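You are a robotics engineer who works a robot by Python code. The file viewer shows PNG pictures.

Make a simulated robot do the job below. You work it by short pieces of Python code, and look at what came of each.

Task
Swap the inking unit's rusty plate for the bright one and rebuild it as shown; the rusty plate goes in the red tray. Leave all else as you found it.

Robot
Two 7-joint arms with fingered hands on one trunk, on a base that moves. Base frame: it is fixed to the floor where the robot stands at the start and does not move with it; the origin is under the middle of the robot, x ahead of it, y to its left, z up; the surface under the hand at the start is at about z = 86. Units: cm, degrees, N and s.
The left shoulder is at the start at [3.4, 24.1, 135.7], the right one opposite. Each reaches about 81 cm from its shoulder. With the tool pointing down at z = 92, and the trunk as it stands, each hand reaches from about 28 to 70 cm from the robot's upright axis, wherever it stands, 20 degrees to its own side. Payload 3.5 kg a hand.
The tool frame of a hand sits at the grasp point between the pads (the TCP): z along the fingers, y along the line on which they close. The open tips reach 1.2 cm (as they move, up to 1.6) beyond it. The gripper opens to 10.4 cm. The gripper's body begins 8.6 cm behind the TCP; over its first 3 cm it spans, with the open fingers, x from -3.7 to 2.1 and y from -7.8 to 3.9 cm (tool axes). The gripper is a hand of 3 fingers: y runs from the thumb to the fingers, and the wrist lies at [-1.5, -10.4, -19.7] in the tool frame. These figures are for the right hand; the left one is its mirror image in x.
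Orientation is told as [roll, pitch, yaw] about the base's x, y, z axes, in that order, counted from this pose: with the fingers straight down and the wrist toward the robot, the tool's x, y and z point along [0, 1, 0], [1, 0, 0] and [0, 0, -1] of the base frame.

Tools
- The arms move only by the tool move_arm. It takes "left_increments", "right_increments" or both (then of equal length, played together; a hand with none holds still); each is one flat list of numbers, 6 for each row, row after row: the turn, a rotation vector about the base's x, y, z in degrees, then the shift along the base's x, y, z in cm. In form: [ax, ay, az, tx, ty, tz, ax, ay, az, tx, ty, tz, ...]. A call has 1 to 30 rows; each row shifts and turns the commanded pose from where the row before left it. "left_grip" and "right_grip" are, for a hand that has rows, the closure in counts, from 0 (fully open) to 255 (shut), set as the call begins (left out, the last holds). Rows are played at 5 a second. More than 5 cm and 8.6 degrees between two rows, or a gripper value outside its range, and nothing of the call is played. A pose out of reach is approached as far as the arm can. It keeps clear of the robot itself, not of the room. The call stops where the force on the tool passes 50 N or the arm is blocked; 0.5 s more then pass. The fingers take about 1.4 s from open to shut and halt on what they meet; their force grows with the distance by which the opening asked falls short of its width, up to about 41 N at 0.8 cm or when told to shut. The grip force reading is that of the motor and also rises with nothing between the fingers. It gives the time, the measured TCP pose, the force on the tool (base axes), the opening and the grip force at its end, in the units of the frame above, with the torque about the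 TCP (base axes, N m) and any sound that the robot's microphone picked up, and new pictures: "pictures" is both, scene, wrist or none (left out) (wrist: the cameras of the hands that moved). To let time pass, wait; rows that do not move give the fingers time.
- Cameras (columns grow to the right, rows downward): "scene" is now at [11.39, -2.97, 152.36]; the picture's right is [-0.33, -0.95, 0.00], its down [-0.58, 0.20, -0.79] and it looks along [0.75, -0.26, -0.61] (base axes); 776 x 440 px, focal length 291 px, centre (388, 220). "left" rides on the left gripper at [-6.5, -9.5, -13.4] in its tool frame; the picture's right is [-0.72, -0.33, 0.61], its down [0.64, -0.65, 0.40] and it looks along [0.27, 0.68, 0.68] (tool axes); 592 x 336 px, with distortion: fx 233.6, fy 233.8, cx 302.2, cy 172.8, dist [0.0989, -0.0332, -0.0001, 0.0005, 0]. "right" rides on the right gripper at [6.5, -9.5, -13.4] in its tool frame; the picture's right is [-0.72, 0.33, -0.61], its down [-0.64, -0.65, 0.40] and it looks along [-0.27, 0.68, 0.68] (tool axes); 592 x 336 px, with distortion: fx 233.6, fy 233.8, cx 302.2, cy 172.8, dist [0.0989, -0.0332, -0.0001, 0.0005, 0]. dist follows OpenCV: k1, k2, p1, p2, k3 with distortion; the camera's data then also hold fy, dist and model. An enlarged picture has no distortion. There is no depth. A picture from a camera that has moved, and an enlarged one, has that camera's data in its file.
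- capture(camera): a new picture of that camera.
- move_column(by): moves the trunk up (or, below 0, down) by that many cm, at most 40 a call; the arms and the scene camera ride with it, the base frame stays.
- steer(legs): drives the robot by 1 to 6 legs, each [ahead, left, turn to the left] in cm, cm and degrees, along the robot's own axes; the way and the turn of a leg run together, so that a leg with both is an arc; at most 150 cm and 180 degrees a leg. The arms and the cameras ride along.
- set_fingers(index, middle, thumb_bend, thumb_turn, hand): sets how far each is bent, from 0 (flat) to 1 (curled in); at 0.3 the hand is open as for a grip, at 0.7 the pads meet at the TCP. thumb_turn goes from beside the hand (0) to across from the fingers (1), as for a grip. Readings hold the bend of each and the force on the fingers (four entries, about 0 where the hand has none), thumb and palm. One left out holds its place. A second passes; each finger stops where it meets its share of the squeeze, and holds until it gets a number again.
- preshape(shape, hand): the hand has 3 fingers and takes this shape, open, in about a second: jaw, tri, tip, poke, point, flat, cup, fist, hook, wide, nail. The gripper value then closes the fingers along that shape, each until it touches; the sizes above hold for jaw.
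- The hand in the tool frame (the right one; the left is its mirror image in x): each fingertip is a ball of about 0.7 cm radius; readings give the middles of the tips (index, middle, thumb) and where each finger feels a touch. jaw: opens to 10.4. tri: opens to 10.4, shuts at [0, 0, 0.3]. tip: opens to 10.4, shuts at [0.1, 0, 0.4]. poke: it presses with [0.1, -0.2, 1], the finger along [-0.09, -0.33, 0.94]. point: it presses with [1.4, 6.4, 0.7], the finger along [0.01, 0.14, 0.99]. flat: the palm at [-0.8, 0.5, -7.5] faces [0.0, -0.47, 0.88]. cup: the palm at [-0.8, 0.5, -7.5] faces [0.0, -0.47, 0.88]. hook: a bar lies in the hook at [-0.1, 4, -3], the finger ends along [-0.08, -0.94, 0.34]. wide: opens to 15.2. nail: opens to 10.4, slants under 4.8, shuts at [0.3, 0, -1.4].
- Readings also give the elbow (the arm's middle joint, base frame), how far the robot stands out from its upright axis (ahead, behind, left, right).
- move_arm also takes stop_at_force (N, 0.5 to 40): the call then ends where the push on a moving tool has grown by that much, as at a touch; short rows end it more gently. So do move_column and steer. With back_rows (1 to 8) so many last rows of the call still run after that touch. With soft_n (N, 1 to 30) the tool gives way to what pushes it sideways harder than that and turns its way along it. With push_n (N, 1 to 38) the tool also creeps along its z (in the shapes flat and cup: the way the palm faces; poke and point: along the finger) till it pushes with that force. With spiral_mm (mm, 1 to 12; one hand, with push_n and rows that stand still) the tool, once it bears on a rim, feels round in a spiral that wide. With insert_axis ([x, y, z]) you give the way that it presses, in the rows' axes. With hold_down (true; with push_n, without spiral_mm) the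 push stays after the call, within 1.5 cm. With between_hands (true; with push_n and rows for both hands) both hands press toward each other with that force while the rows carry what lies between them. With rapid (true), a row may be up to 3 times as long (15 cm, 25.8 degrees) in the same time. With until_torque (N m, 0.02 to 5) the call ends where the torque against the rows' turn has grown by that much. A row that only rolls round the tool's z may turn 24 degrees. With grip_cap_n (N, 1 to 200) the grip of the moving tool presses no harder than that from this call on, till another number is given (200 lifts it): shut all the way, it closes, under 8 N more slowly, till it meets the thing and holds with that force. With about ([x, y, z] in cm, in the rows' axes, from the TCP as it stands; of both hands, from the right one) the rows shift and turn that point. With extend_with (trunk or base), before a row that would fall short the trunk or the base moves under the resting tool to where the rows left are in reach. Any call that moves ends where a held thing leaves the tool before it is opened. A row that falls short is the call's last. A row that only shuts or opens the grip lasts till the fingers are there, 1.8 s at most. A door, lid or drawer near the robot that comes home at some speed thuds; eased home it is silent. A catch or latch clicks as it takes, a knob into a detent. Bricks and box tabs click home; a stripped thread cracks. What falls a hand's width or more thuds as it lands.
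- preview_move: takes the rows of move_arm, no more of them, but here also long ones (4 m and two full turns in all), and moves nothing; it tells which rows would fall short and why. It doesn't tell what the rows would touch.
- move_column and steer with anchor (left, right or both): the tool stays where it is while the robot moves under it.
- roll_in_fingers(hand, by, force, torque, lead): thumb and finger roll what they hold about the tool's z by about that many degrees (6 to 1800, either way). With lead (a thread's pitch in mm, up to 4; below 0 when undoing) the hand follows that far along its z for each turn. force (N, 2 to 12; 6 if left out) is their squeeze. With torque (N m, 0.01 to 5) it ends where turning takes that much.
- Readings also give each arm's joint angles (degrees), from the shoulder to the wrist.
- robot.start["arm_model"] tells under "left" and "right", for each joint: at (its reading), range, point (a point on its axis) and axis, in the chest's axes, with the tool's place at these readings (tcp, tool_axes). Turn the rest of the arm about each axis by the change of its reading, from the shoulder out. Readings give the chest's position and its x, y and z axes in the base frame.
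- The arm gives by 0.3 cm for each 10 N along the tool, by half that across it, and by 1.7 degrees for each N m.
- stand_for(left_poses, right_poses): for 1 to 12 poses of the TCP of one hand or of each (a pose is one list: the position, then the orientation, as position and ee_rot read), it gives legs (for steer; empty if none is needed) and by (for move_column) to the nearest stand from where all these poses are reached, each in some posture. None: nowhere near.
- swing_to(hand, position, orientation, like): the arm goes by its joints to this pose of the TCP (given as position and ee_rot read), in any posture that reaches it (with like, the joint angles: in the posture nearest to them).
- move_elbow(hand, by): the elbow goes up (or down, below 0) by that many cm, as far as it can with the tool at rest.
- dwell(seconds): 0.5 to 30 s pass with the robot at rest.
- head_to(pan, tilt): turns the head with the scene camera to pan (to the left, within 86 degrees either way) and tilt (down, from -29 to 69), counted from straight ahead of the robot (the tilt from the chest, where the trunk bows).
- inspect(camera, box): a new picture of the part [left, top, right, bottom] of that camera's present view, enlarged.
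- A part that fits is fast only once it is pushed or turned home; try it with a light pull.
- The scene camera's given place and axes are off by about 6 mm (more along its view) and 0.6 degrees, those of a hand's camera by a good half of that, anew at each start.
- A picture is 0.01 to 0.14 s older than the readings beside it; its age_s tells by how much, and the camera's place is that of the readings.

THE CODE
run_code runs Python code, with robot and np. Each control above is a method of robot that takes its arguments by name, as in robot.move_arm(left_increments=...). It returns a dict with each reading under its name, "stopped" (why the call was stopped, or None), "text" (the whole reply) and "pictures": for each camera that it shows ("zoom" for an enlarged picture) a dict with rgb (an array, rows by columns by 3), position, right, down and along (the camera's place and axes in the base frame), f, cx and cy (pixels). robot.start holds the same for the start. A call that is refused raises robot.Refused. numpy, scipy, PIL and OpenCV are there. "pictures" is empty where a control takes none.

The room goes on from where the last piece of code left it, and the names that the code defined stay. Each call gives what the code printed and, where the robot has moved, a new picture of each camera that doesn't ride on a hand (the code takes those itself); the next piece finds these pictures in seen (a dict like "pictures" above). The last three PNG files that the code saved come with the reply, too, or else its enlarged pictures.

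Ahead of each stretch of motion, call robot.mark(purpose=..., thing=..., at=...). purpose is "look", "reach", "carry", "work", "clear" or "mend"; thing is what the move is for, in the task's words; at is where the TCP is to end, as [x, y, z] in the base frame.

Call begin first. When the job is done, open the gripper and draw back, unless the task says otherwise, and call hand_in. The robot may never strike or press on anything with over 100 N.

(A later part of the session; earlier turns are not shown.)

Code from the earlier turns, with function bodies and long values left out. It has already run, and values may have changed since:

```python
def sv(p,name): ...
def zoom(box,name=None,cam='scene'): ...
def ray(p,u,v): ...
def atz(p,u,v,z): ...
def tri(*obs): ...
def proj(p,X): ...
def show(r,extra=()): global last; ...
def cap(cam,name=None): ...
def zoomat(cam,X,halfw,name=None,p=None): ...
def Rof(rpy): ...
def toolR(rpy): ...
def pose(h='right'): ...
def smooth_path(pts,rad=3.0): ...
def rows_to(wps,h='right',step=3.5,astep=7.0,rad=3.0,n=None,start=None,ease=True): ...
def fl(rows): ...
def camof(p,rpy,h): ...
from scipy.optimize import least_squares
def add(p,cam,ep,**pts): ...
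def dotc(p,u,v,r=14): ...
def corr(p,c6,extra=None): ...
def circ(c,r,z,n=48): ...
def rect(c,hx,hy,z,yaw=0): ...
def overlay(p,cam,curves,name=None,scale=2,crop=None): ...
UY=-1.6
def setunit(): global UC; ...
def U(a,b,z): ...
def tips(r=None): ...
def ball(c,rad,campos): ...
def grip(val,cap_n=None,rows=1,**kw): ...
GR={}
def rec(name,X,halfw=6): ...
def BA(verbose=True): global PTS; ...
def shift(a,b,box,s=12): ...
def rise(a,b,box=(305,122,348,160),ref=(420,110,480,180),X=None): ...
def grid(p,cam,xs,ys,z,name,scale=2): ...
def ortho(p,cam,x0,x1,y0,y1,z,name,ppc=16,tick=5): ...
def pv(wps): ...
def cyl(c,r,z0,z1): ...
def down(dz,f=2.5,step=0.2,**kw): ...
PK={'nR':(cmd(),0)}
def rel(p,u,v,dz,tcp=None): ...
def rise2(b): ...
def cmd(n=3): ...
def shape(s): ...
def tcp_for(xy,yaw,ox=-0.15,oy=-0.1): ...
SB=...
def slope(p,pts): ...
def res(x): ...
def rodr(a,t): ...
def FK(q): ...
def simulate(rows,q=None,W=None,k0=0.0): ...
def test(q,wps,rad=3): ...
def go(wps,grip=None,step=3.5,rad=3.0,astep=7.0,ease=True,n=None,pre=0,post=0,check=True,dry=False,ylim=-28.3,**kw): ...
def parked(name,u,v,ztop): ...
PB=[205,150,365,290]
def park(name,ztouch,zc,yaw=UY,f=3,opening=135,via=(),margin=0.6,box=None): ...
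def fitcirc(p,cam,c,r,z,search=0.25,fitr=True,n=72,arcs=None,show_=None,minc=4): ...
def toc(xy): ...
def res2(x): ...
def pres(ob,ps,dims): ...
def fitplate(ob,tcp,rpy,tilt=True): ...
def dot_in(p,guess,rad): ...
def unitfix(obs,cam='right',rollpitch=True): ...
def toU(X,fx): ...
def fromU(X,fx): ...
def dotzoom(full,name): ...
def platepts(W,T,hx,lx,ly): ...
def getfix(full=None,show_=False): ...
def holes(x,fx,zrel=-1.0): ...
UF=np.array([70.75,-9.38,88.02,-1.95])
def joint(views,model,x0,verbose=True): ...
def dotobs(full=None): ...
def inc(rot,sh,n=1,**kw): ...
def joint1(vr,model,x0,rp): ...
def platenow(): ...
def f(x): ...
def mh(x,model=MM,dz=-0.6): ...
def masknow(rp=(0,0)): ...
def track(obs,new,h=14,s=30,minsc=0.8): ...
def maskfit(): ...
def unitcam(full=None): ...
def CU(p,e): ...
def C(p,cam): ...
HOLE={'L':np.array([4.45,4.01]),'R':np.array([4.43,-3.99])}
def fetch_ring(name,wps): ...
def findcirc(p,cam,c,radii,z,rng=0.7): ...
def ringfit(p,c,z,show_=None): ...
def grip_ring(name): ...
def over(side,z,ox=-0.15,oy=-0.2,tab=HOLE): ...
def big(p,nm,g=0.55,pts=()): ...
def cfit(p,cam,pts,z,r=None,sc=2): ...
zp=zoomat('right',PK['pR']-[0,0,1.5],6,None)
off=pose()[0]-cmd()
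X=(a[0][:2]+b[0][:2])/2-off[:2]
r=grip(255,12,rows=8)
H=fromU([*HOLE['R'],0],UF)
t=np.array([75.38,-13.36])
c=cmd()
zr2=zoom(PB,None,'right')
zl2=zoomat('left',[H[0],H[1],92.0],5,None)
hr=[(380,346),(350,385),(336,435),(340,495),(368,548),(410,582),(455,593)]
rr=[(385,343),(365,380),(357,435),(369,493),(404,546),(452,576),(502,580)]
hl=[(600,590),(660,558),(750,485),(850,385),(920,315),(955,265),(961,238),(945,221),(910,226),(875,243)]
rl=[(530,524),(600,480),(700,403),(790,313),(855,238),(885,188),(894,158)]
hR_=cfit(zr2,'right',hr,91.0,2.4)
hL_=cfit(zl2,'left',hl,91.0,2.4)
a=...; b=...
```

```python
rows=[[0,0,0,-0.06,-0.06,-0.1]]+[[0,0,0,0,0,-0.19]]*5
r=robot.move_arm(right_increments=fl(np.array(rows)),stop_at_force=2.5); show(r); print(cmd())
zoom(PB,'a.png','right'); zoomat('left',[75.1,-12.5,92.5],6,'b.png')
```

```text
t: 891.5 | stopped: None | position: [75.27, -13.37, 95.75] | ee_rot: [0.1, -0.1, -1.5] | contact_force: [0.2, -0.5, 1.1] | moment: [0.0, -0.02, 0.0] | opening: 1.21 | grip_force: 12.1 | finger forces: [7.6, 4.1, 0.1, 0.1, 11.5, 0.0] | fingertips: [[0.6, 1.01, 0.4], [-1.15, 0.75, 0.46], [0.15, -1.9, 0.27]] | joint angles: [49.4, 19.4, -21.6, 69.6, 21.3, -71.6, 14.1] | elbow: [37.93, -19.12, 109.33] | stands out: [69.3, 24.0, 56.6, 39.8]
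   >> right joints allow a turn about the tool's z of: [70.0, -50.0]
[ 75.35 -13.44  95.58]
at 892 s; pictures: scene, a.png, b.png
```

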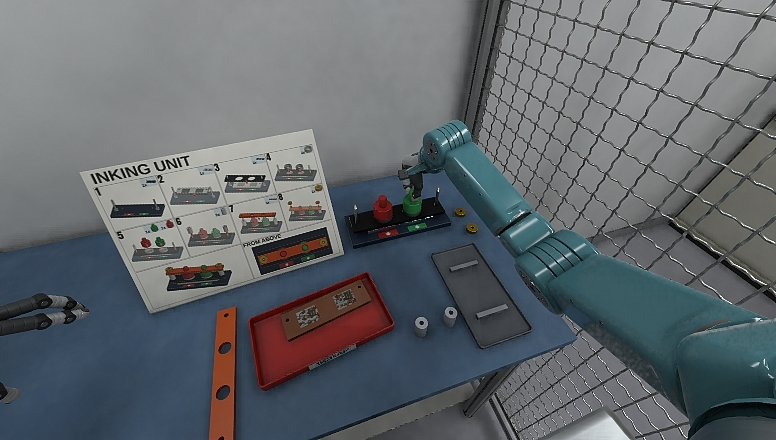

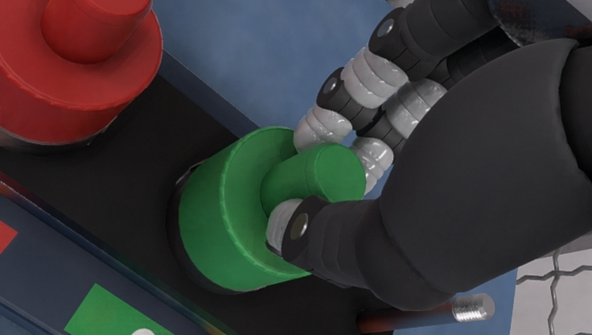

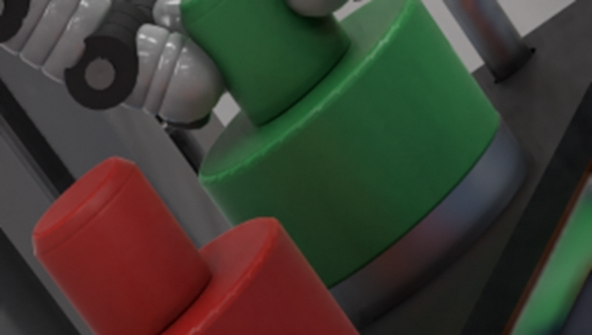

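```python
robot.mark(purpose='clear',thing='green plunger',at=[75.35,-13.4,100])
grip(135,rows=3)
t=tcp_for(PK['sR'][:2]+[0.05,-0.05],UY,ox=-0.15,oy=-0.25)
robot.mark(purpose='reach',thing='right spacer',at=[t[0],t[1],89.6])
c=cmd()
go([([c[0],c[1],100.2],UY),([c[0]-9,c[1]+1.2,100.2],UY),([t[0],t[1],95.5],UY),([t[0],t[1],92.2],UY)],rad=2.0,post=1)
zp=zoomat('right',PK['sR']-[0,0,1.0],5,None); big(zp,'b.png',0.8); print(cmd()); zoomat('left',[75.2,-9.5,92.5],9,'a.png')
print({k:(GR[k]['cmd'],GR[k]['pose']) for k in ('sL','sR','sL_park','sR_park')})
```

```text
t: 893.5 | stopped: None | position: [75.46, -13.39, 95.53] | ee_rot: [0.0, 0.0, -1.5] | contact_force: [0.4, 1.2, 0.4] | moment: [-0.03, 0.0, 0.0] | opening: 4.81 | grip_force: 0.0 | finger forces: [0.0, 0.0, 0.0, 0.0, 0.0, 0.1] | fingertips: [[0.54, 3.19, 0.38], [-1.1, 3.09, 0.33], [-0.03, -3.27, 0.29]] | joint angles: [49.3, 19.5, -21.6, 69.6, 21.4, -71.6, 14.1] | elbow: [37.98, -19.3, 109.43] | stands out: [70.9, 24.0, 56.6, 39.8]
   >> right joints allow a turn about the tool's z of: [70.0, -50.0]
elbow ymin -26.3 zmin 102.1 wrist ymin -14.7 q end [ -5.  34. -17. 141.   8. -87.  37.]
t: 896.7 | stopped: None | position: [45.53, -9.44, 92.35] | ee_rot: [0.0, 0.0, -2.0] | contact_force: [-0.4, 0.6, 0.5] | moment: [-0.01, -0.01, 0.01] | opening: 4.81 | grip_force: 0.1 | finger forces: [0.0, 0.0, 0.0, 0.1, 0.1, 0.0] | fingertips: [[0.54, 3.19, 0.38], [-1.1, 3.09, 0.33], [-0.03, -3.27, 0.29]] | joint angles: [-5.1, 34.2, -17.3, 140.6, 8.0, -86.6, 37.9] | elbow: [14.05, -26.71, 102.11] | stands out: [49.0, 24.0, 56.6, 47.3]
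   >> right joints allow a turn about the tool's z of: [60.0, -260.0]
[45.67 -9.27 92.2 ]
{'sL': (array([75.6,  1.7, 93.3]), (array([75.71,  1.73, 93.31]), array([-0.1,  0.1, -1.9]))), 'sR': (array([ 74.75, -20.42,  93.32]), (array([ 74.93, -20.19,  93.35]), array([-0.2,  0.2, -1.7]))), 'sL_park': (array([45.47, -2.71, 89.58]), (array([45.56, -2.6 , 89.5 ]), array([ 0.2,  0. , -1.5]))), 'sR_park': (array([45.52, -9.15, 89.61]), (array([45.46, -9.15, 89.55]), array([ 0.1,  0.1, -1.7])))}
at 897 s; pictures: scene, b.png, a.png
```

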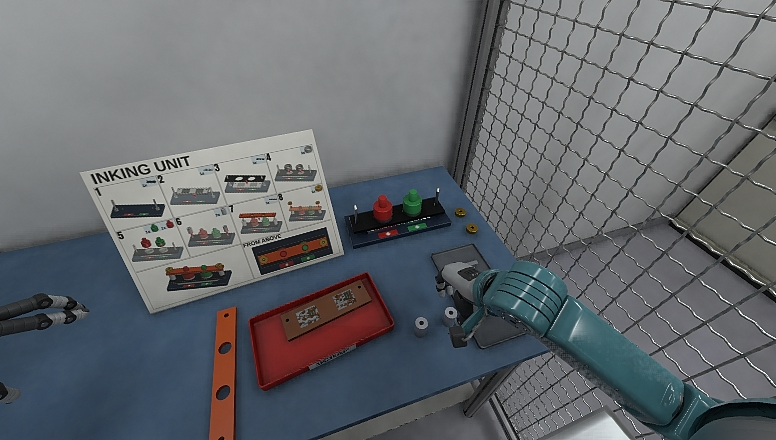

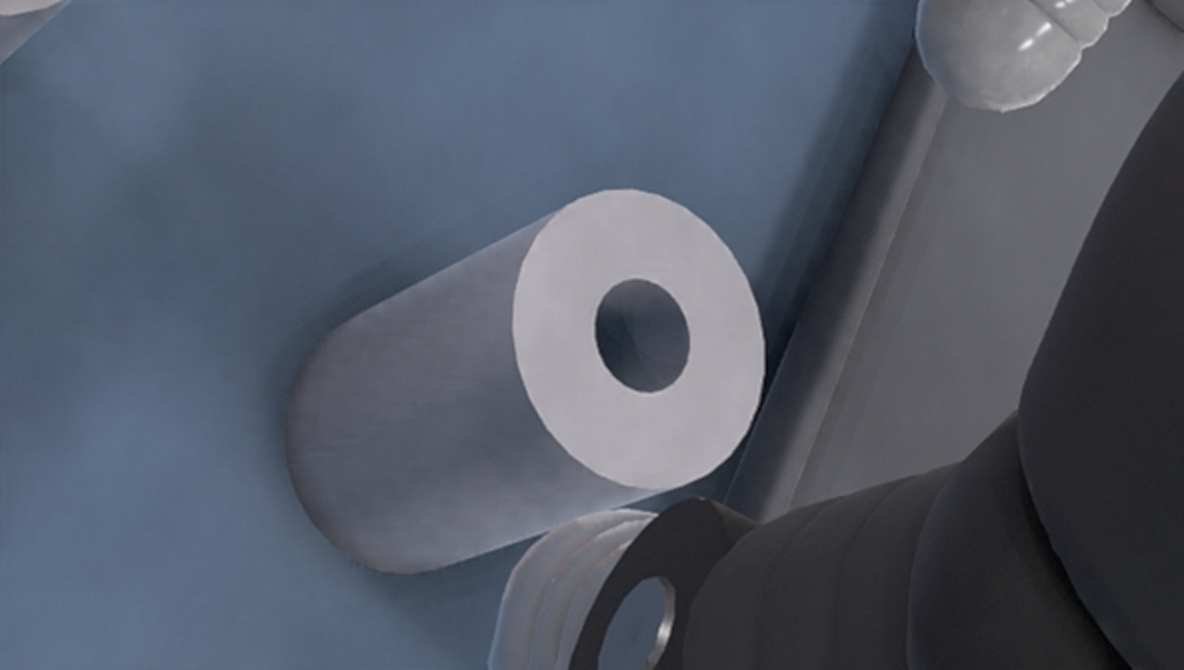

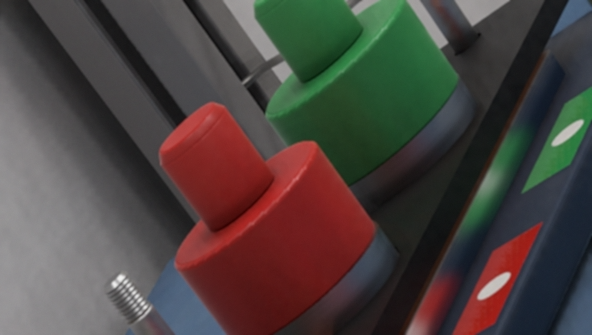

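```python
off=pose()[0]-cmd(); print(off)
c0=cfit(zp,'right',[(625,188),(700,222),(750,295),(765,365),(735,450),(660,488),(575,455),(522,375),(520,265),(560,212)],90.55+off[2]); print(c0)
a=fitcirc(zp,'right',c0[0][:2],1.2,90.55+off[2],0.12); b=fitcirc(zp,'right',c0[0][:2],0.46,90.55+off[2],0.1); print(a,b)
bt=cfit(zp,'right',[(330,333),(297,378),(286,430),(295,485),(330,540),(375,570),(410,573)],86.35+off[2],1.2); print(bt)
X=a[0]-off[:2]; assert np.linalg.norm(X-PK['sR'][:2])<0.5
t=tcp_for(X,UY,ox=-0.15,oy=-0.3)
r=go([([t[0],t[1],89.55],UY)],step=1.0,stop_at_force=4); assert not r['stopped']
r=grip(255,10,rows=8); print(r['right_touch'],cmd())
zs0=zoom(SB,'a.png','right'); sv(GR['sR']['z'],'b.png'); sv(GR['sR']['z2'],'c.png')
```

```text
[-0.14 -0.17  0.15]
(array([44.99, -9.06,  1.16]), array([ 0.01, -0.02, -0.02,  0.02,  0.01, -0.  , -0.02, -0.01,  0.02, -0.  ]))
(array([44.99, -9.07]), np.float64(1.1623207290994142), 71) (array([44.99, -9.07]), np.float64(0.43872753709757406), 72)
(array([45.17, -9.22]), array([-0.01,  0.  ,  0.  ,  0.  , -0.  ,  0.01, -0.01]))
Traceback (most recent call last):
  File "code148", line 5, in <module>
    X=a[0]-off[:2]; assert np.linalg.norm(X-PK['sR'][:2])<0.5
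                           ^^^^^^^^^^^^^^^^^^^^^^^^^^^^^^^^^^
AssertionError
at 897 s; pictures: scene
```

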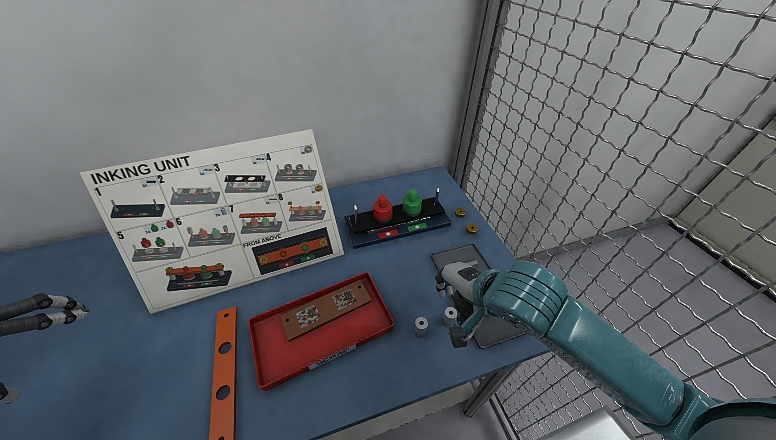

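```python
print(zp['position'], pose()[0]+toolR(pose()[1])@[6.5,-9.5,-13.4], C(zp,'right')['position'])
print(GR['sR_park'].keys())
for k in ('sR_park',):
    if 'z' in GR[k]: big(GR[k]['z'],'a.png',0.8)
big(GR['sR']['z'],'b.png',0.8)
```

```text
[ 36.31  -2.47 105.74] [ 36.26  -2.61 105.75] [ 36.46  -2.34 105.61]
dict_keys(['cmd', 'pose', 'z'])
at 897 s; pictures: a.png, b.png
```

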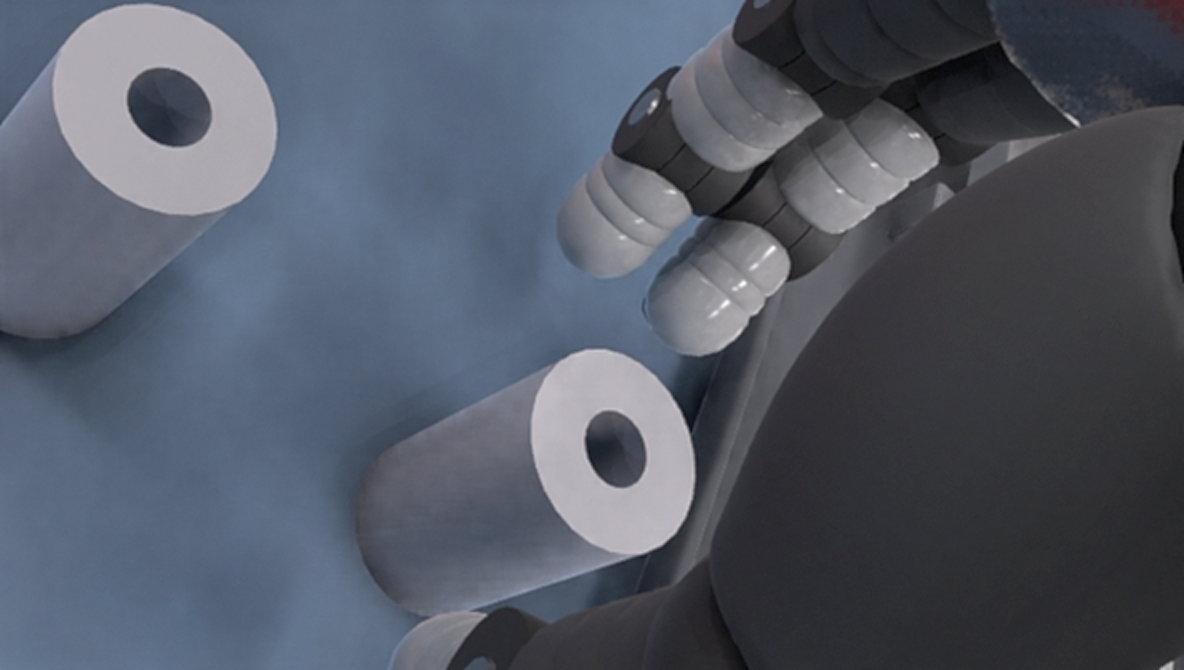

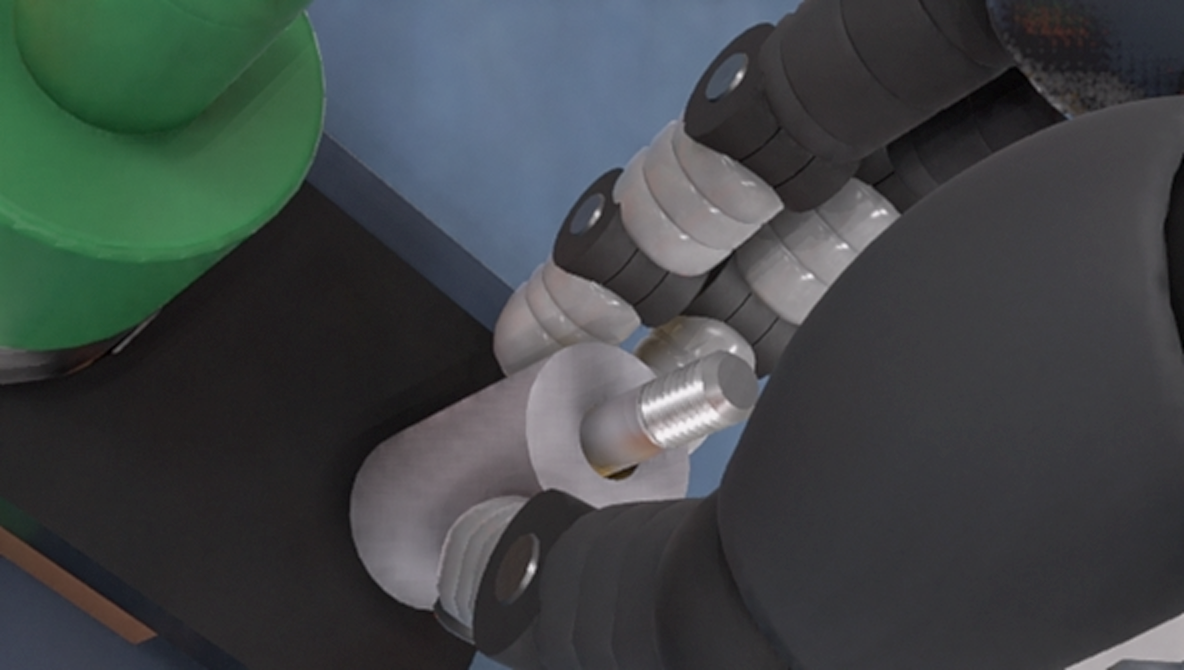

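```python
pp=GR['sR_park']['z']; P0=GR['sR_park']['pose'][0]
c1=cfit(pp,'right',[(597,348),(650,375),(685,425),(696,470),(675,530),(625,555),(565,520),(535,470),(535,400),(560,362)],90.5); print(c1)
for z in (90.55,90.4,90.3):
    a1=fitcirc(pp,'right',c1[0][:2]+np.array([0.6,-0.45])*(90.5-z),1.2,z,0.12); a2=fitcirc(zp,'right',c0[0][:2]+np.array([0.6,-0.45])*(90.7-z),1.2,z,0.12)
    print(z,a1,a2)
print(cfit(pp,'right',[(400,440),(365,475),(357,520),(372,572),(410,608)],86.35,1.19), cfit(zp,'right',[(330,333),(297,378),(286,430),(295,485),(330,540),(375,570),(410,573)],86.35,1.19))
print(P0, GR['sR_park']['cmd'], pp['position'], pose()[0], cmd())
```

```text
(array([45.27, -9.34,  1.19]), array([ 0.02, -0.03, -0.  ,  0.03, -0.02,  0.01, -0.02,  0.02, -0.  , -0.01]))
90.55 (array([45.24, -9.33]), np.float64(1.1897814103205557), 71) (array([45.07, -9.14]), np.float64(1.17379573710976), 71)
90.4 (array([45.34, -9.41]), np.float64(1.2035338723217703), 71) (array([45.16, -9.2 ]), np.float64(1.1856228453933166), 71)
90.3 (array([45.41, -9.47]), np.float64(1.213386598819018), 71) (array([45.21, -9.25]), np.float64(1.1932691729929257), 71)
(array([45.41, -9.42]), array([ 0.01,  0.  , -0.01, -0.  ,  0.01])) (array([45.21, -9.25]), array([ 0.  ,  0.  , -0.  , -0.  , -0.01,  0.01, -0.  ]))
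[45.46 -9.15 89.55] [45.52 -9.15 89.61] [ 36.34  -2.46 103.24] [45.53 -9.44 92.35] [45.67 -9.27 92.2 ]
at 897 s; pictures: scene
```

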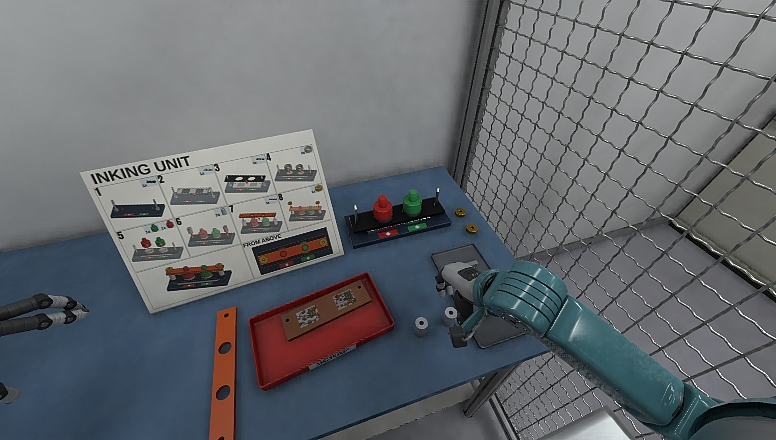

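```python
def fixp(p):
    """picture with the camera's place taken from the commanded pose"""
    q=dict(p); q['position']=cmd()+toolR(pose()[1])@[6.5,-9.5,-13.4]; return q
t=tcp_for([45.22,-9.2],UY,ox=-0.15,oy=-0.3)
r=go([([t[0],t[1],89.5],UY)],step=1.0,stop_at_force=4); assert not r['stopped']
r=grip(255,10,rows=8); print(r['right_touch'],cmd())
zs0=zoom(SB,None,'right'); big(zs0,'a.png',0.8)
```

```text
t: 898.3 | stopped: None | position: [45.56, -9.14, 89.55] | ee_rot: [0.0, 0.0, -1.4] | contact_force: [-0.2, 0.1, -0.3] | moment: [0.05, 0.02, 0.01] | opening: 4.81 | grip_force: 0.0 | finger forces: [0.0, 0.0, 0.1, 0.0, 0.1, 0.0] | fingertips: [[0.54, 3.19, 0.38], [-1.1, 3.09, 0.33], [-0.03, -3.27, 0.29]] | joint angles: [-7.6, 33.7, -18.7, 136.7, 5.3, -80.5, 37.8] | elbow: [12.92, -25.97, 102.19] | stands out: [49.0, 24.0, 56.6, 47.1]
   >> right joints allow a turn about the tool's z of: [70.0, -270.0]
t: 901.2 | stopped: None | position: [45.55, -9.15, 89.58] | ee_rot: [0.0, 0.0, -1.4] | contact_force: [0.0, -0.3, 1.8] | moment: [0.0, -0.01, -0.02] | opening: 1.14 | grip_force: 8.4 | finger forces: [4.1, 5.7, 0.1, 0.1, 10.0, 0.0] | fingertips: [[0.57, 1.11, 0.37], [-1.23, 1.2, 0.51], [0.08, -1.79, 0.35]] | joint angles: [-7.6, 33.7, -18.7, 136.7, 5.3, -80.5, 37.8] | elbow: [13.08, -26.37, 102.15] | stands out: [49.0, 24.0, 56.6, 47.1]
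   >> right joints allow a turn about the tool's z of: [70.0, -270.0]
[[0.48, 0.7, 0.46], [-1.04, 0.68, 0.6], [-0.11, -1.29, 0.38]] [45.52 -9.08 89.54]
at 901 s; pictures: scene, a.png
```

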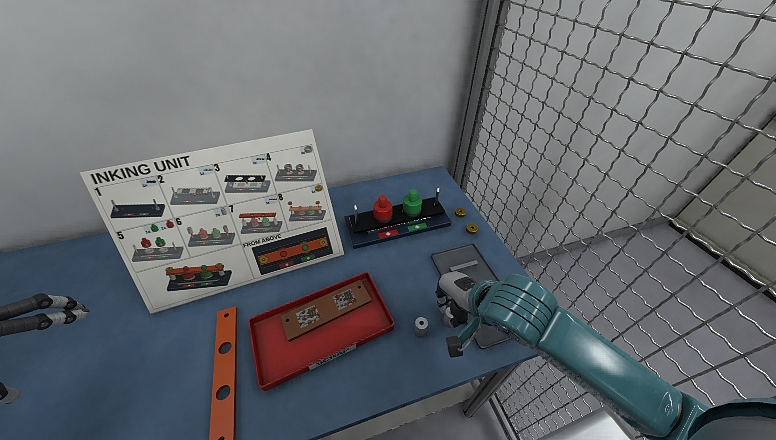

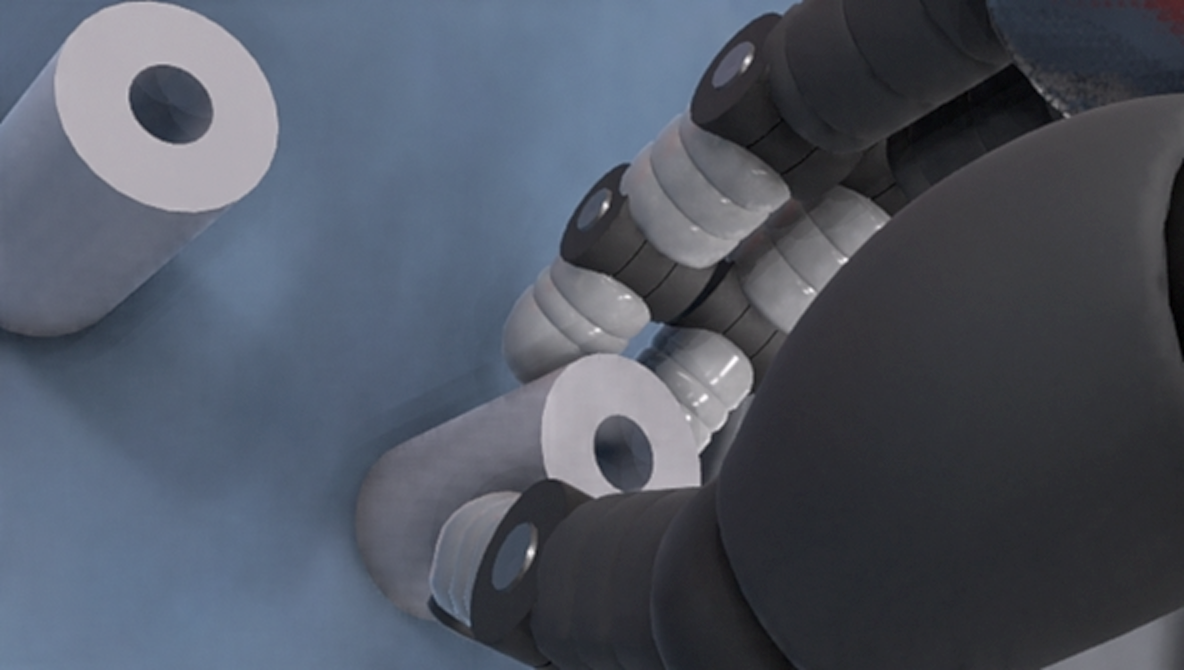

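```python
t=np.array([74.95,-20.33])
robot.mark(purpose='carry',thing='right spacer',at=[t[0],t[1],93.25])
c=cmd()
go([([c[0],c[1],95.0],UY),([t[0]-6,t[1]+1.0,101.6],UY),([t[0],t[1],101.6],UY),([t[0],t[1],99.95],UY)],rad=2.0,step=3.0,post=1)
print(cmd())
zr2=zoom(SB,None,'right'); zl2=zoomat('left',[74.8,-20.5,97.5],5,None)
big(zr2,'a.png',0.7); big(zl2,'b.png',0.7)
```

```text
elbow ymin -26.8 zmin 102.2 wrist ymin -21.5 q end [ 52.  27. -18.  70.  29. -75.   8.]
t: 905.0 | stopped: None | position: [74.81, -20.43, 99.83] | ee_rot: [0.0, 0.1, -1.4] | contact_force: [0.0, 0.0, -0.5] | moment: [0.0, 0.0, 0.03] | opening: 0.95 | grip_force: 9.4 | finger forces: [5.6, 6.6, 0.0, 0.0, 11.4, 0.1] | fingertips: [[0.54, 1.01, 0.4], [-1.13, 1.16, 0.5], [-0.06, -1.81, 0.36]] | joint angles: [52.0, 26.9, -17.6, 70.3, 28.9, -75.4, 7.3] | elbow: [37.95, -23.02, 111.44] | stands out: [69.0, 24.0, 56.6, 43.8]
   >> right joints allow a turn about the tool's z of: [80.0, -50.0]
[ 74.97 -20.36  99.92]
at 905 s; pictures: scene, a.png, b.png
```

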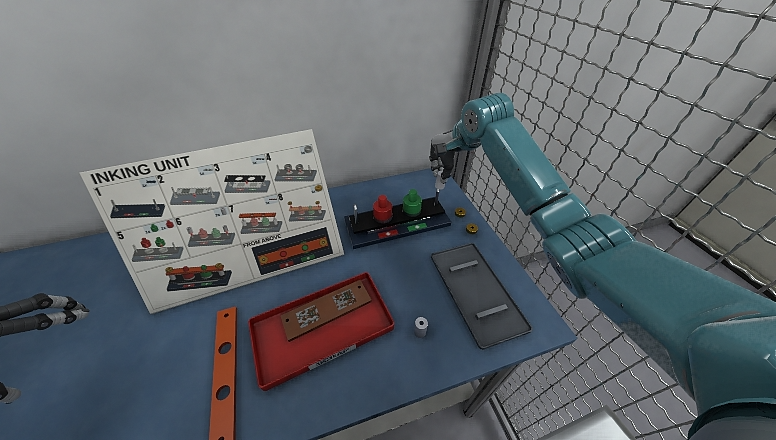

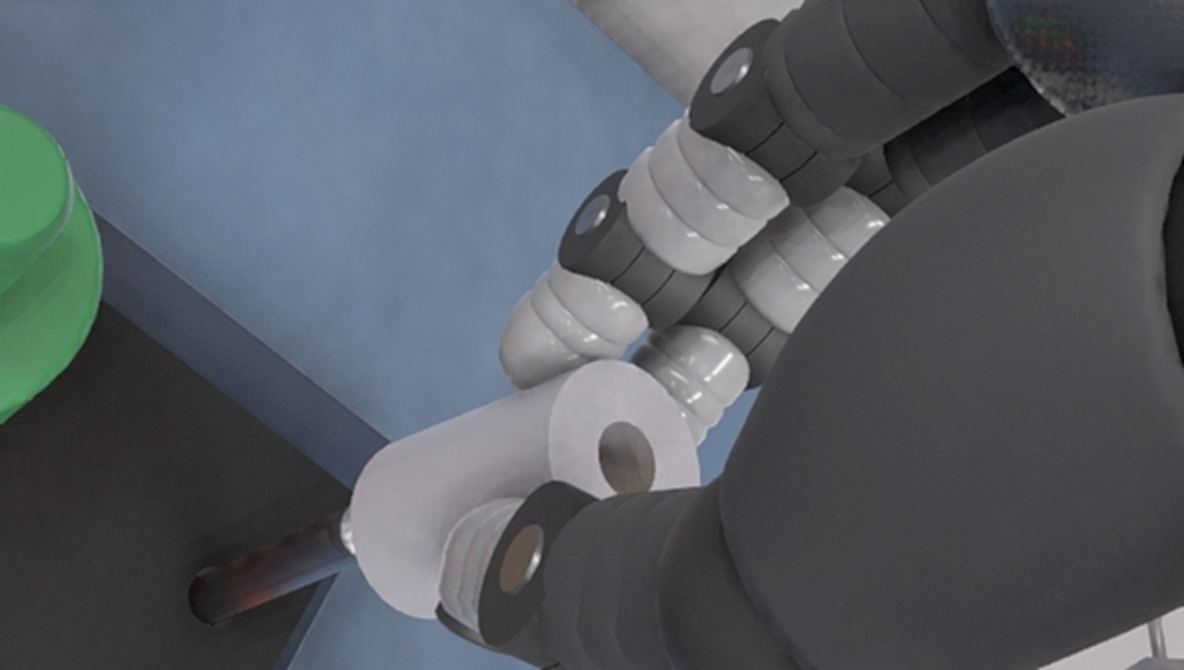

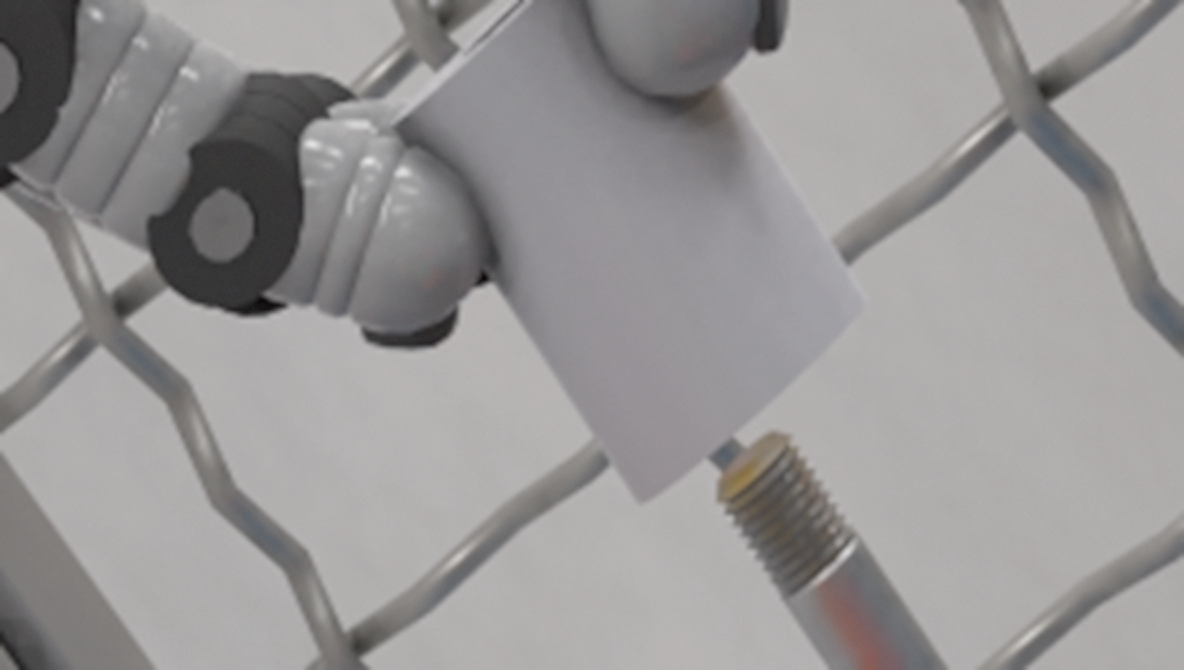

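```python
def rayd(o,d,A,ax):
    n=np.cross(d,ax); n/=np.linalg.norm(n); return (o-A)@n
def cylsolve(views,S,R=1.19,L=4.15,zb=96.6,rs=0.4,tip=96.19,verbose=True):
    """views: (pic,cam,dict(side,bot,top,tophole,stud,tip)); returns the bottom centre's offset from the stud, its height, tilt (cm per cm)"""
    pre=[]
    for p,cam,D in views:
        q=C(p,cam); pre.append({k:[ray(q,u/2,v/2) for u,v in pts] for k,pts in D.items()})
    def f(x,det=False):
        B=np.array([S[0]+x[0],S[1]+x[1],x[2]]); ax=np.array([x[3],x[4],1]); ax/=np.linalg.norm(ax); T=B+ax*L; r=[]; lab=[]
        for i,D in enumerate(pre):
            e=x[6+3*i:9+3*i]
            for k,rays in D.items():
                for o,d in rays:
                    o=o+e
                    if k=='side': v=[abs(rayd(o,d,B,ax))-x[5]]
                    elif k=='stud': v=[abs(rayd(o,d,np.r_[S,90],np.array([0,0,1.])))-rs]
                    elif k in('bot','top'):
                        Cn=B if k=='bot' else T; t=np.linspace(0,2*np.pi,720); a=np.cross(ax,[0,1,0]); a/=np.linalg.norm(a); b=np.cross(ax,a)
                        P=Cn+x[5]*(np.outer(np.cos(t),a)+np.outer(np.sin(t),b))-o; v=[np.sqrt((np.cross(P,d)**2).sum(1).min()+1e-5)]
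                    else:
                        Cn={'tophole':T,'botc':B,'tip':np.r_[S,tip],'foot':np.r_[S,89.9]}[k]; w=(Cn-o)-((Cn-o)@d)*d; a=np.cross(d,[0,0,1]); a/=np.linalg.norm(a); v=[w@a,w@np.cross(d,a)]
                    r+=[z/0.02 for z in v]; lab+=[k]*len(v)
            if not det: r+=list(e/0.3)
        if det: return list(zip(lab,np.round(np.array(r)*0.02,2)))
        return np.r_[r,(x[5]-R)/0.01]
    s=least_squares(f,np.r_[0,0,zb,0,0,R,np.zeros(3*len(views))],loss='soft_l1',diff_step=None,x_scale=0.1)
    sd=np.sqrt(np.diag(np.linalg.inv(s.jac.T@s.jac)))
    if verbose: print('offset',s.x[:3].round(2),'tilt deg',np.degrees(s.x[3:5]).round(1),'R',s.x[5].round(3),'sd',sd[:5].round(3),'views',s.x[6:].round(2)); print([(a,float(b)) for a,b in f(s.x,True)])
    return s.x
SR=fromU([4.37,-11,0],UF)[:2]; SL=fromU([4.37,11,0],UF)[:2]; print(SR,SL)
Dr=dict(top=[(608,360),(660,382),(692,432),(700,480),(570,382),(550,425),(555,475)],tophole=[(627,457)],bot=[(365,465),(351,510),(360,565),(395,607),(430,617)],side=[(410,436),(500,399)],stud=[(215,565),(335,514),(235,617),(345,567)],foot=[(216,596)])
Dl=dict(side=[(505,287),(630,485),(730,97),(855,290)],botc=[(753,403)],stud=[(795,602),(838,665),(866,544),(943,660)],tip=[(753,465)])
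x=cylsolve([(zr2,'right',Dr),(zl2,'left',Dl)],SR)
big(zr2,'a.png',0.5,sum(Dr.values(),[])); big(zl2,'b.png',0.7,sum(Dl.values(),[]))
```

```text
[ 74.74 -20.52] [75.49  1.46]
offset [-0.24 -0.12 96.6 ] tilt deg [ 0.1 -3.6] R 1.172 sd [0.03 0.03 0.03 0.01 0.01] views [-0.21 -0.01  0.17 -0.28  0.12  0.17]
[('top', 0.01), ('top', 0.0), ('top', 0.01), ('top', 0.01), ('top', 0.03), ('top', 0.01), ('top', 0.01), ('tophole', 0.01), ('tophole', -0.01), ('bot', 0.01), ('bot', 0.01), ('bot', 0.01), ('bot', 0.02), ('bot', 0.03), ('side', 0.0), ('side', 0.01), ('stud', 0.07), ('stud', -0.0), ('stud', 0.04), ('stud', -0.03), ('foot', -0.0), ('foot', 0.02), ('side', -0.02), ('side', -0.0), ('side', -0.06), ('side', -0.03), ('botc', -0.0), ('botc', 0.01), ('stud', -0.07), ('stud', -0.07), ('stud', -0.01), ('stud', -0.01), ('tip', 0.0), ('tip', -0.01)]
at 905 s; pictures: a.png, b.png
```

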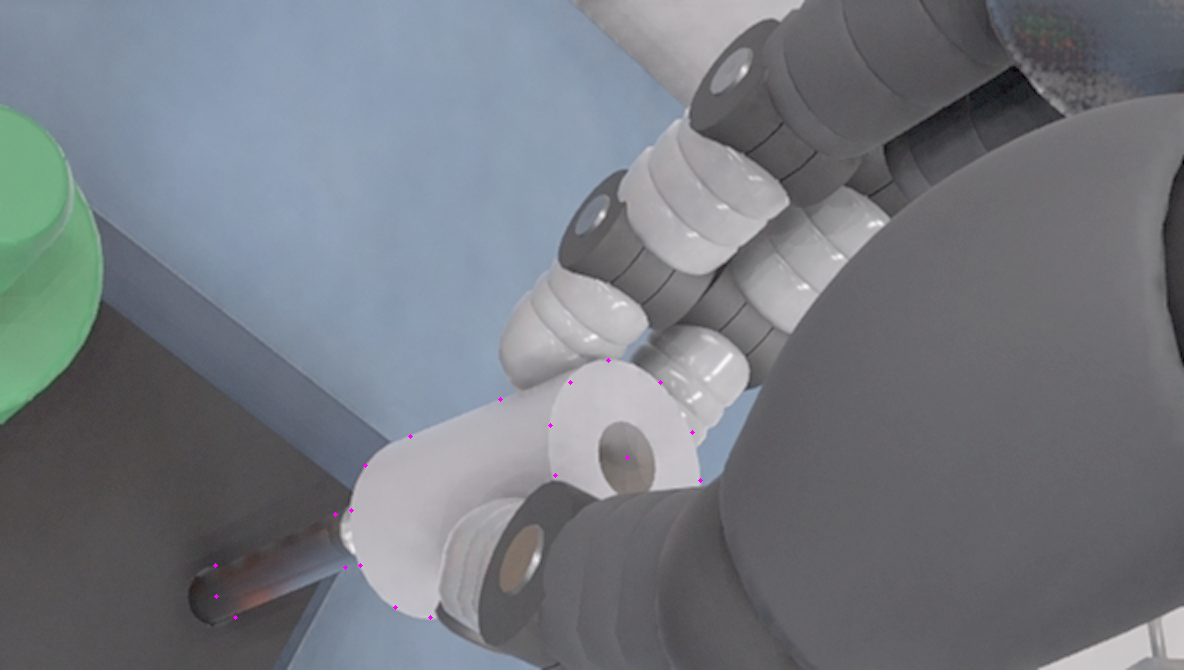

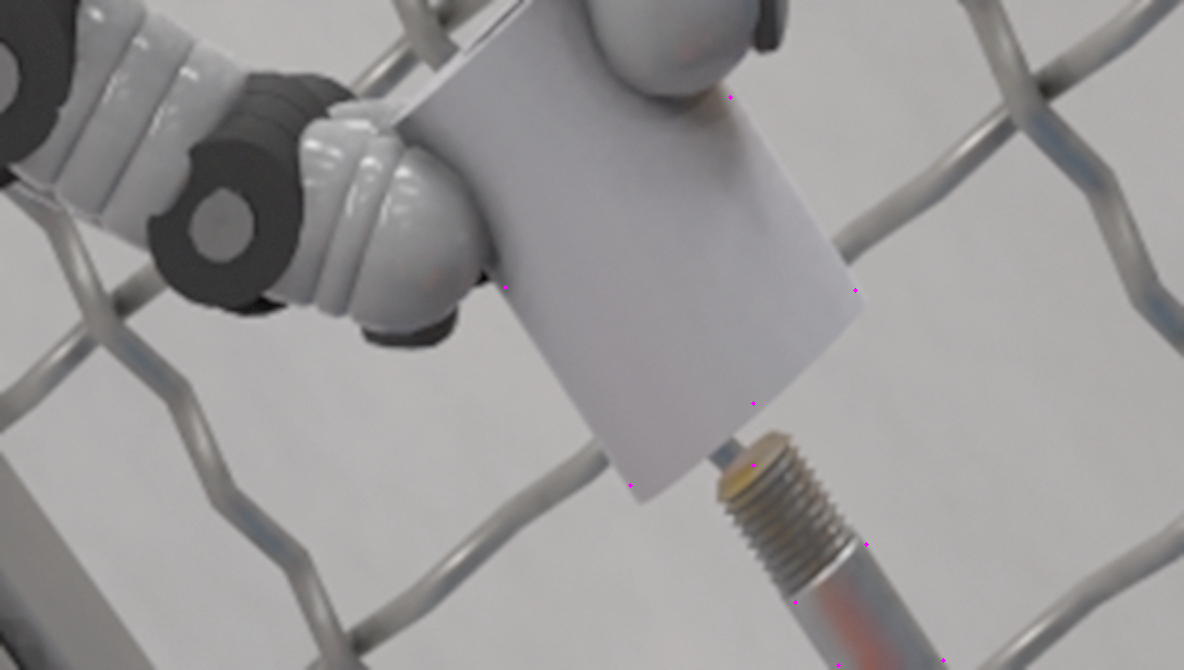

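```python
inc([-3.6,0,0],[0.23,0.12+0.21,-0.15],n=2)
print(cmd())
zr3=zoom(SB,None,'right'); zl3=zoomat('left',[74.8,-20.5,97.5],5,None)
big(zr3,'a.png',0.5); big(zl3,'b.png',0.7)
```

```text
t: 905.6 | stopped: None | position: [75.13, -20.08, 99.79] | ee_rot: [-3.4, -0.4, -1.3] | contact_force: [0.2, 0.4, -0.2] | moment: [0.01, 0.03, 0.01] | opening: 1.02 | grip_force: 10.2 | finger forces: [5.6, 6.6, 0.0, 0.1, 11.3, 0.1] | fingertips: [[0.54, 1.01, 0.4], [-1.13, 1.16, 0.5], [-0.18, -1.76, 0.32]] | joint angles: [52.4, 26.1, -19.6, 70.7, 25.5, -75.2, 8.3] | elbow: [37.84, -22.65, 111.36] | stands out: [69.4, 24.0, 56.6, 43.3]
   >> right joints allow a turn about the tool's z of: [80.0, -50.0]
[ 75.19 -19.98  99.77]
at 906 s; pictures: scene, a.png, b.png
```

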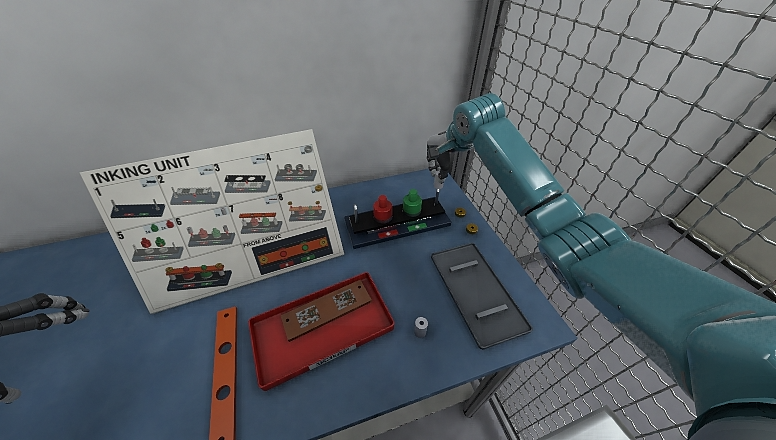

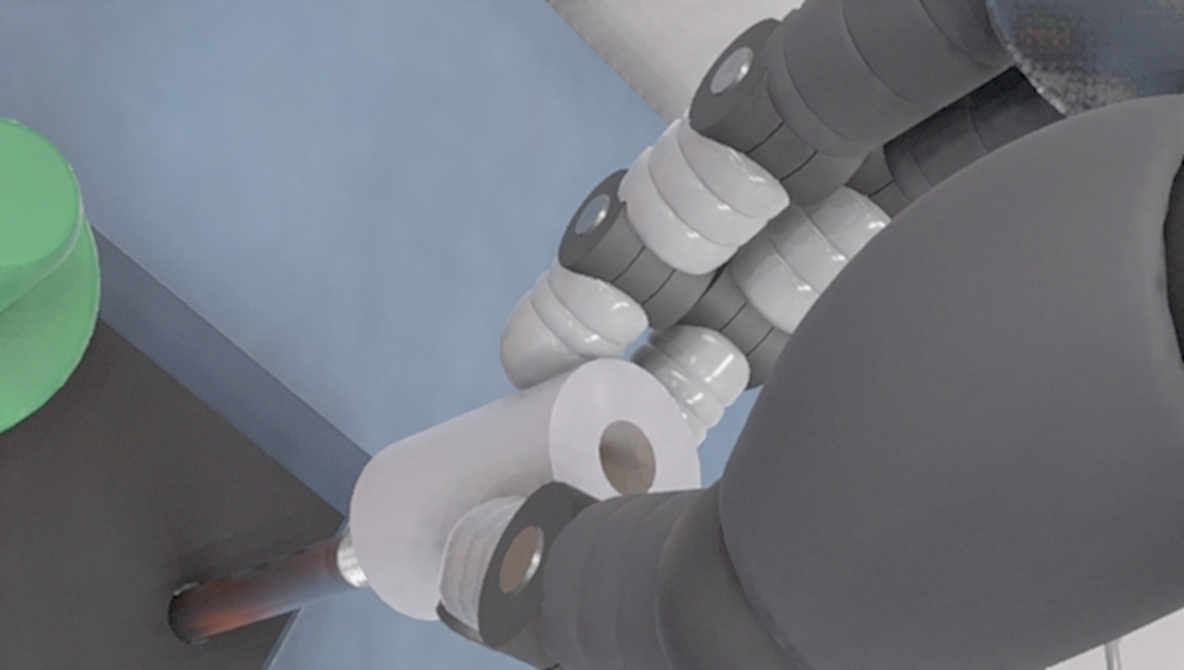

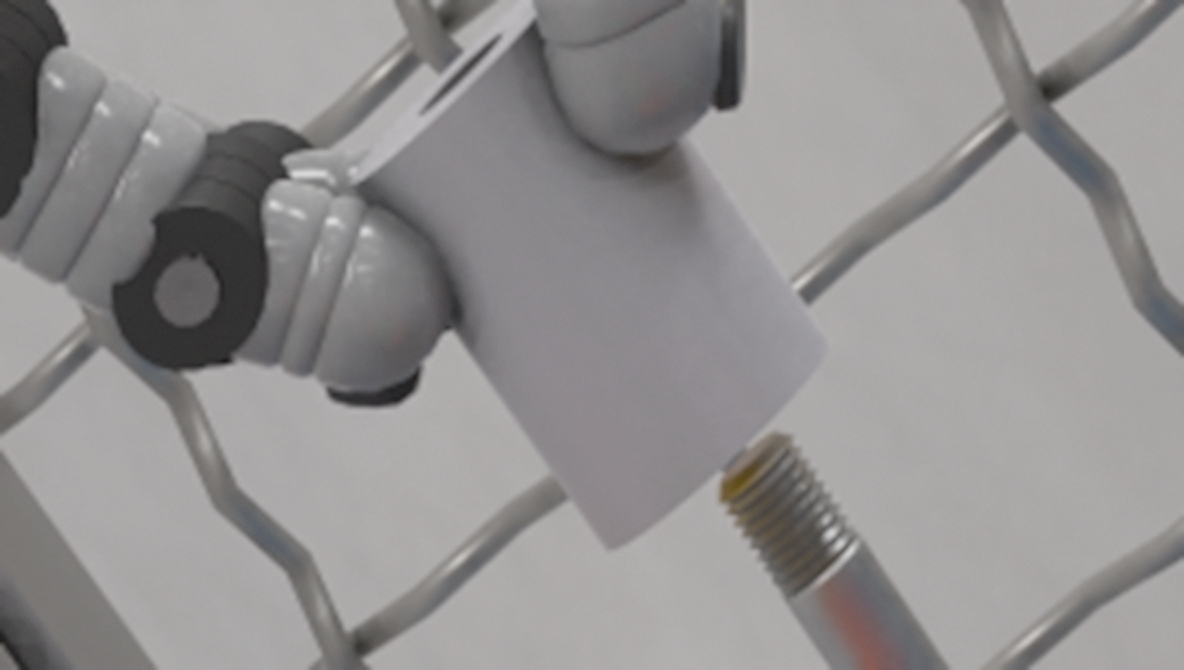

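```python
Dr=dict(top=[(608,359),(660,381),(692,431),(700,480),(570,381),(550,425),(555,475)],tophole=[(627,457)],bot=[(365,465),(351,510),(360,565),(395,607),(430,617)],side=[(410,436),(500,399)],stud=[(205,582),(335,536),(215,634),(345,589)],foot=[(191,613)])
Dl=dict(side=[(470,355),(595,531),(695,150),(815,325)],botc=[(718.5,447)],tophole=[(462,72)],stud=[(793,602),(835,665),(865,545),(942,660)],tip=[(754,466)])
x=cylsolve([(zr3,'right',Dr),(zl3,'left',Dl)],SR)
big(zr3,'a.png',0.4,sum(Dr.values(),[])); big(zl3,'b.png',0.7,sum(Dl.values(),[]))
```

```text
offset [ 0.2  -0.01 96.48] tilt deg [ 0.1 -0.1] R 1.184 sd [0.03 0.03 0.05 0.01 0.01] views [-0.13 -0.    0.22 -0.35  0.27  0.22]
[('top', 0.01), ('top', 0.01), ('top', 0.01), ('top', 0.01), ('top', 0.03), ('top', 0.01), ('top', 0.0), ('tophole', 0.0), ('tophole', -0.01), ('bot', 0.02), ('bot', 0.01), ('bot', 0.01), ('bot', 0.0), ('bot', 0.01), ('side', 0.01), ('side', 0.01), ('stud', -0.0), ('stud', -0.0), ('stud', 0.03), ('stud', -0.04), ('foot', 0.0), ('foot', -0.0), ('side', 0.01), ('side', -0.02), ('side', -0.02), ('side', -0.0), ('botc', -0.02), ('botc', 0.05), ('tophole', -0.0), ('tophole', -0.04), ('stud', -0.04), ('stud', -0.04), ('stud', -0.03), ('stud', -0.03), ('tip', 0.01), ('tip', -0.0)]
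at 906 s; pictures: a.png, b.png
```

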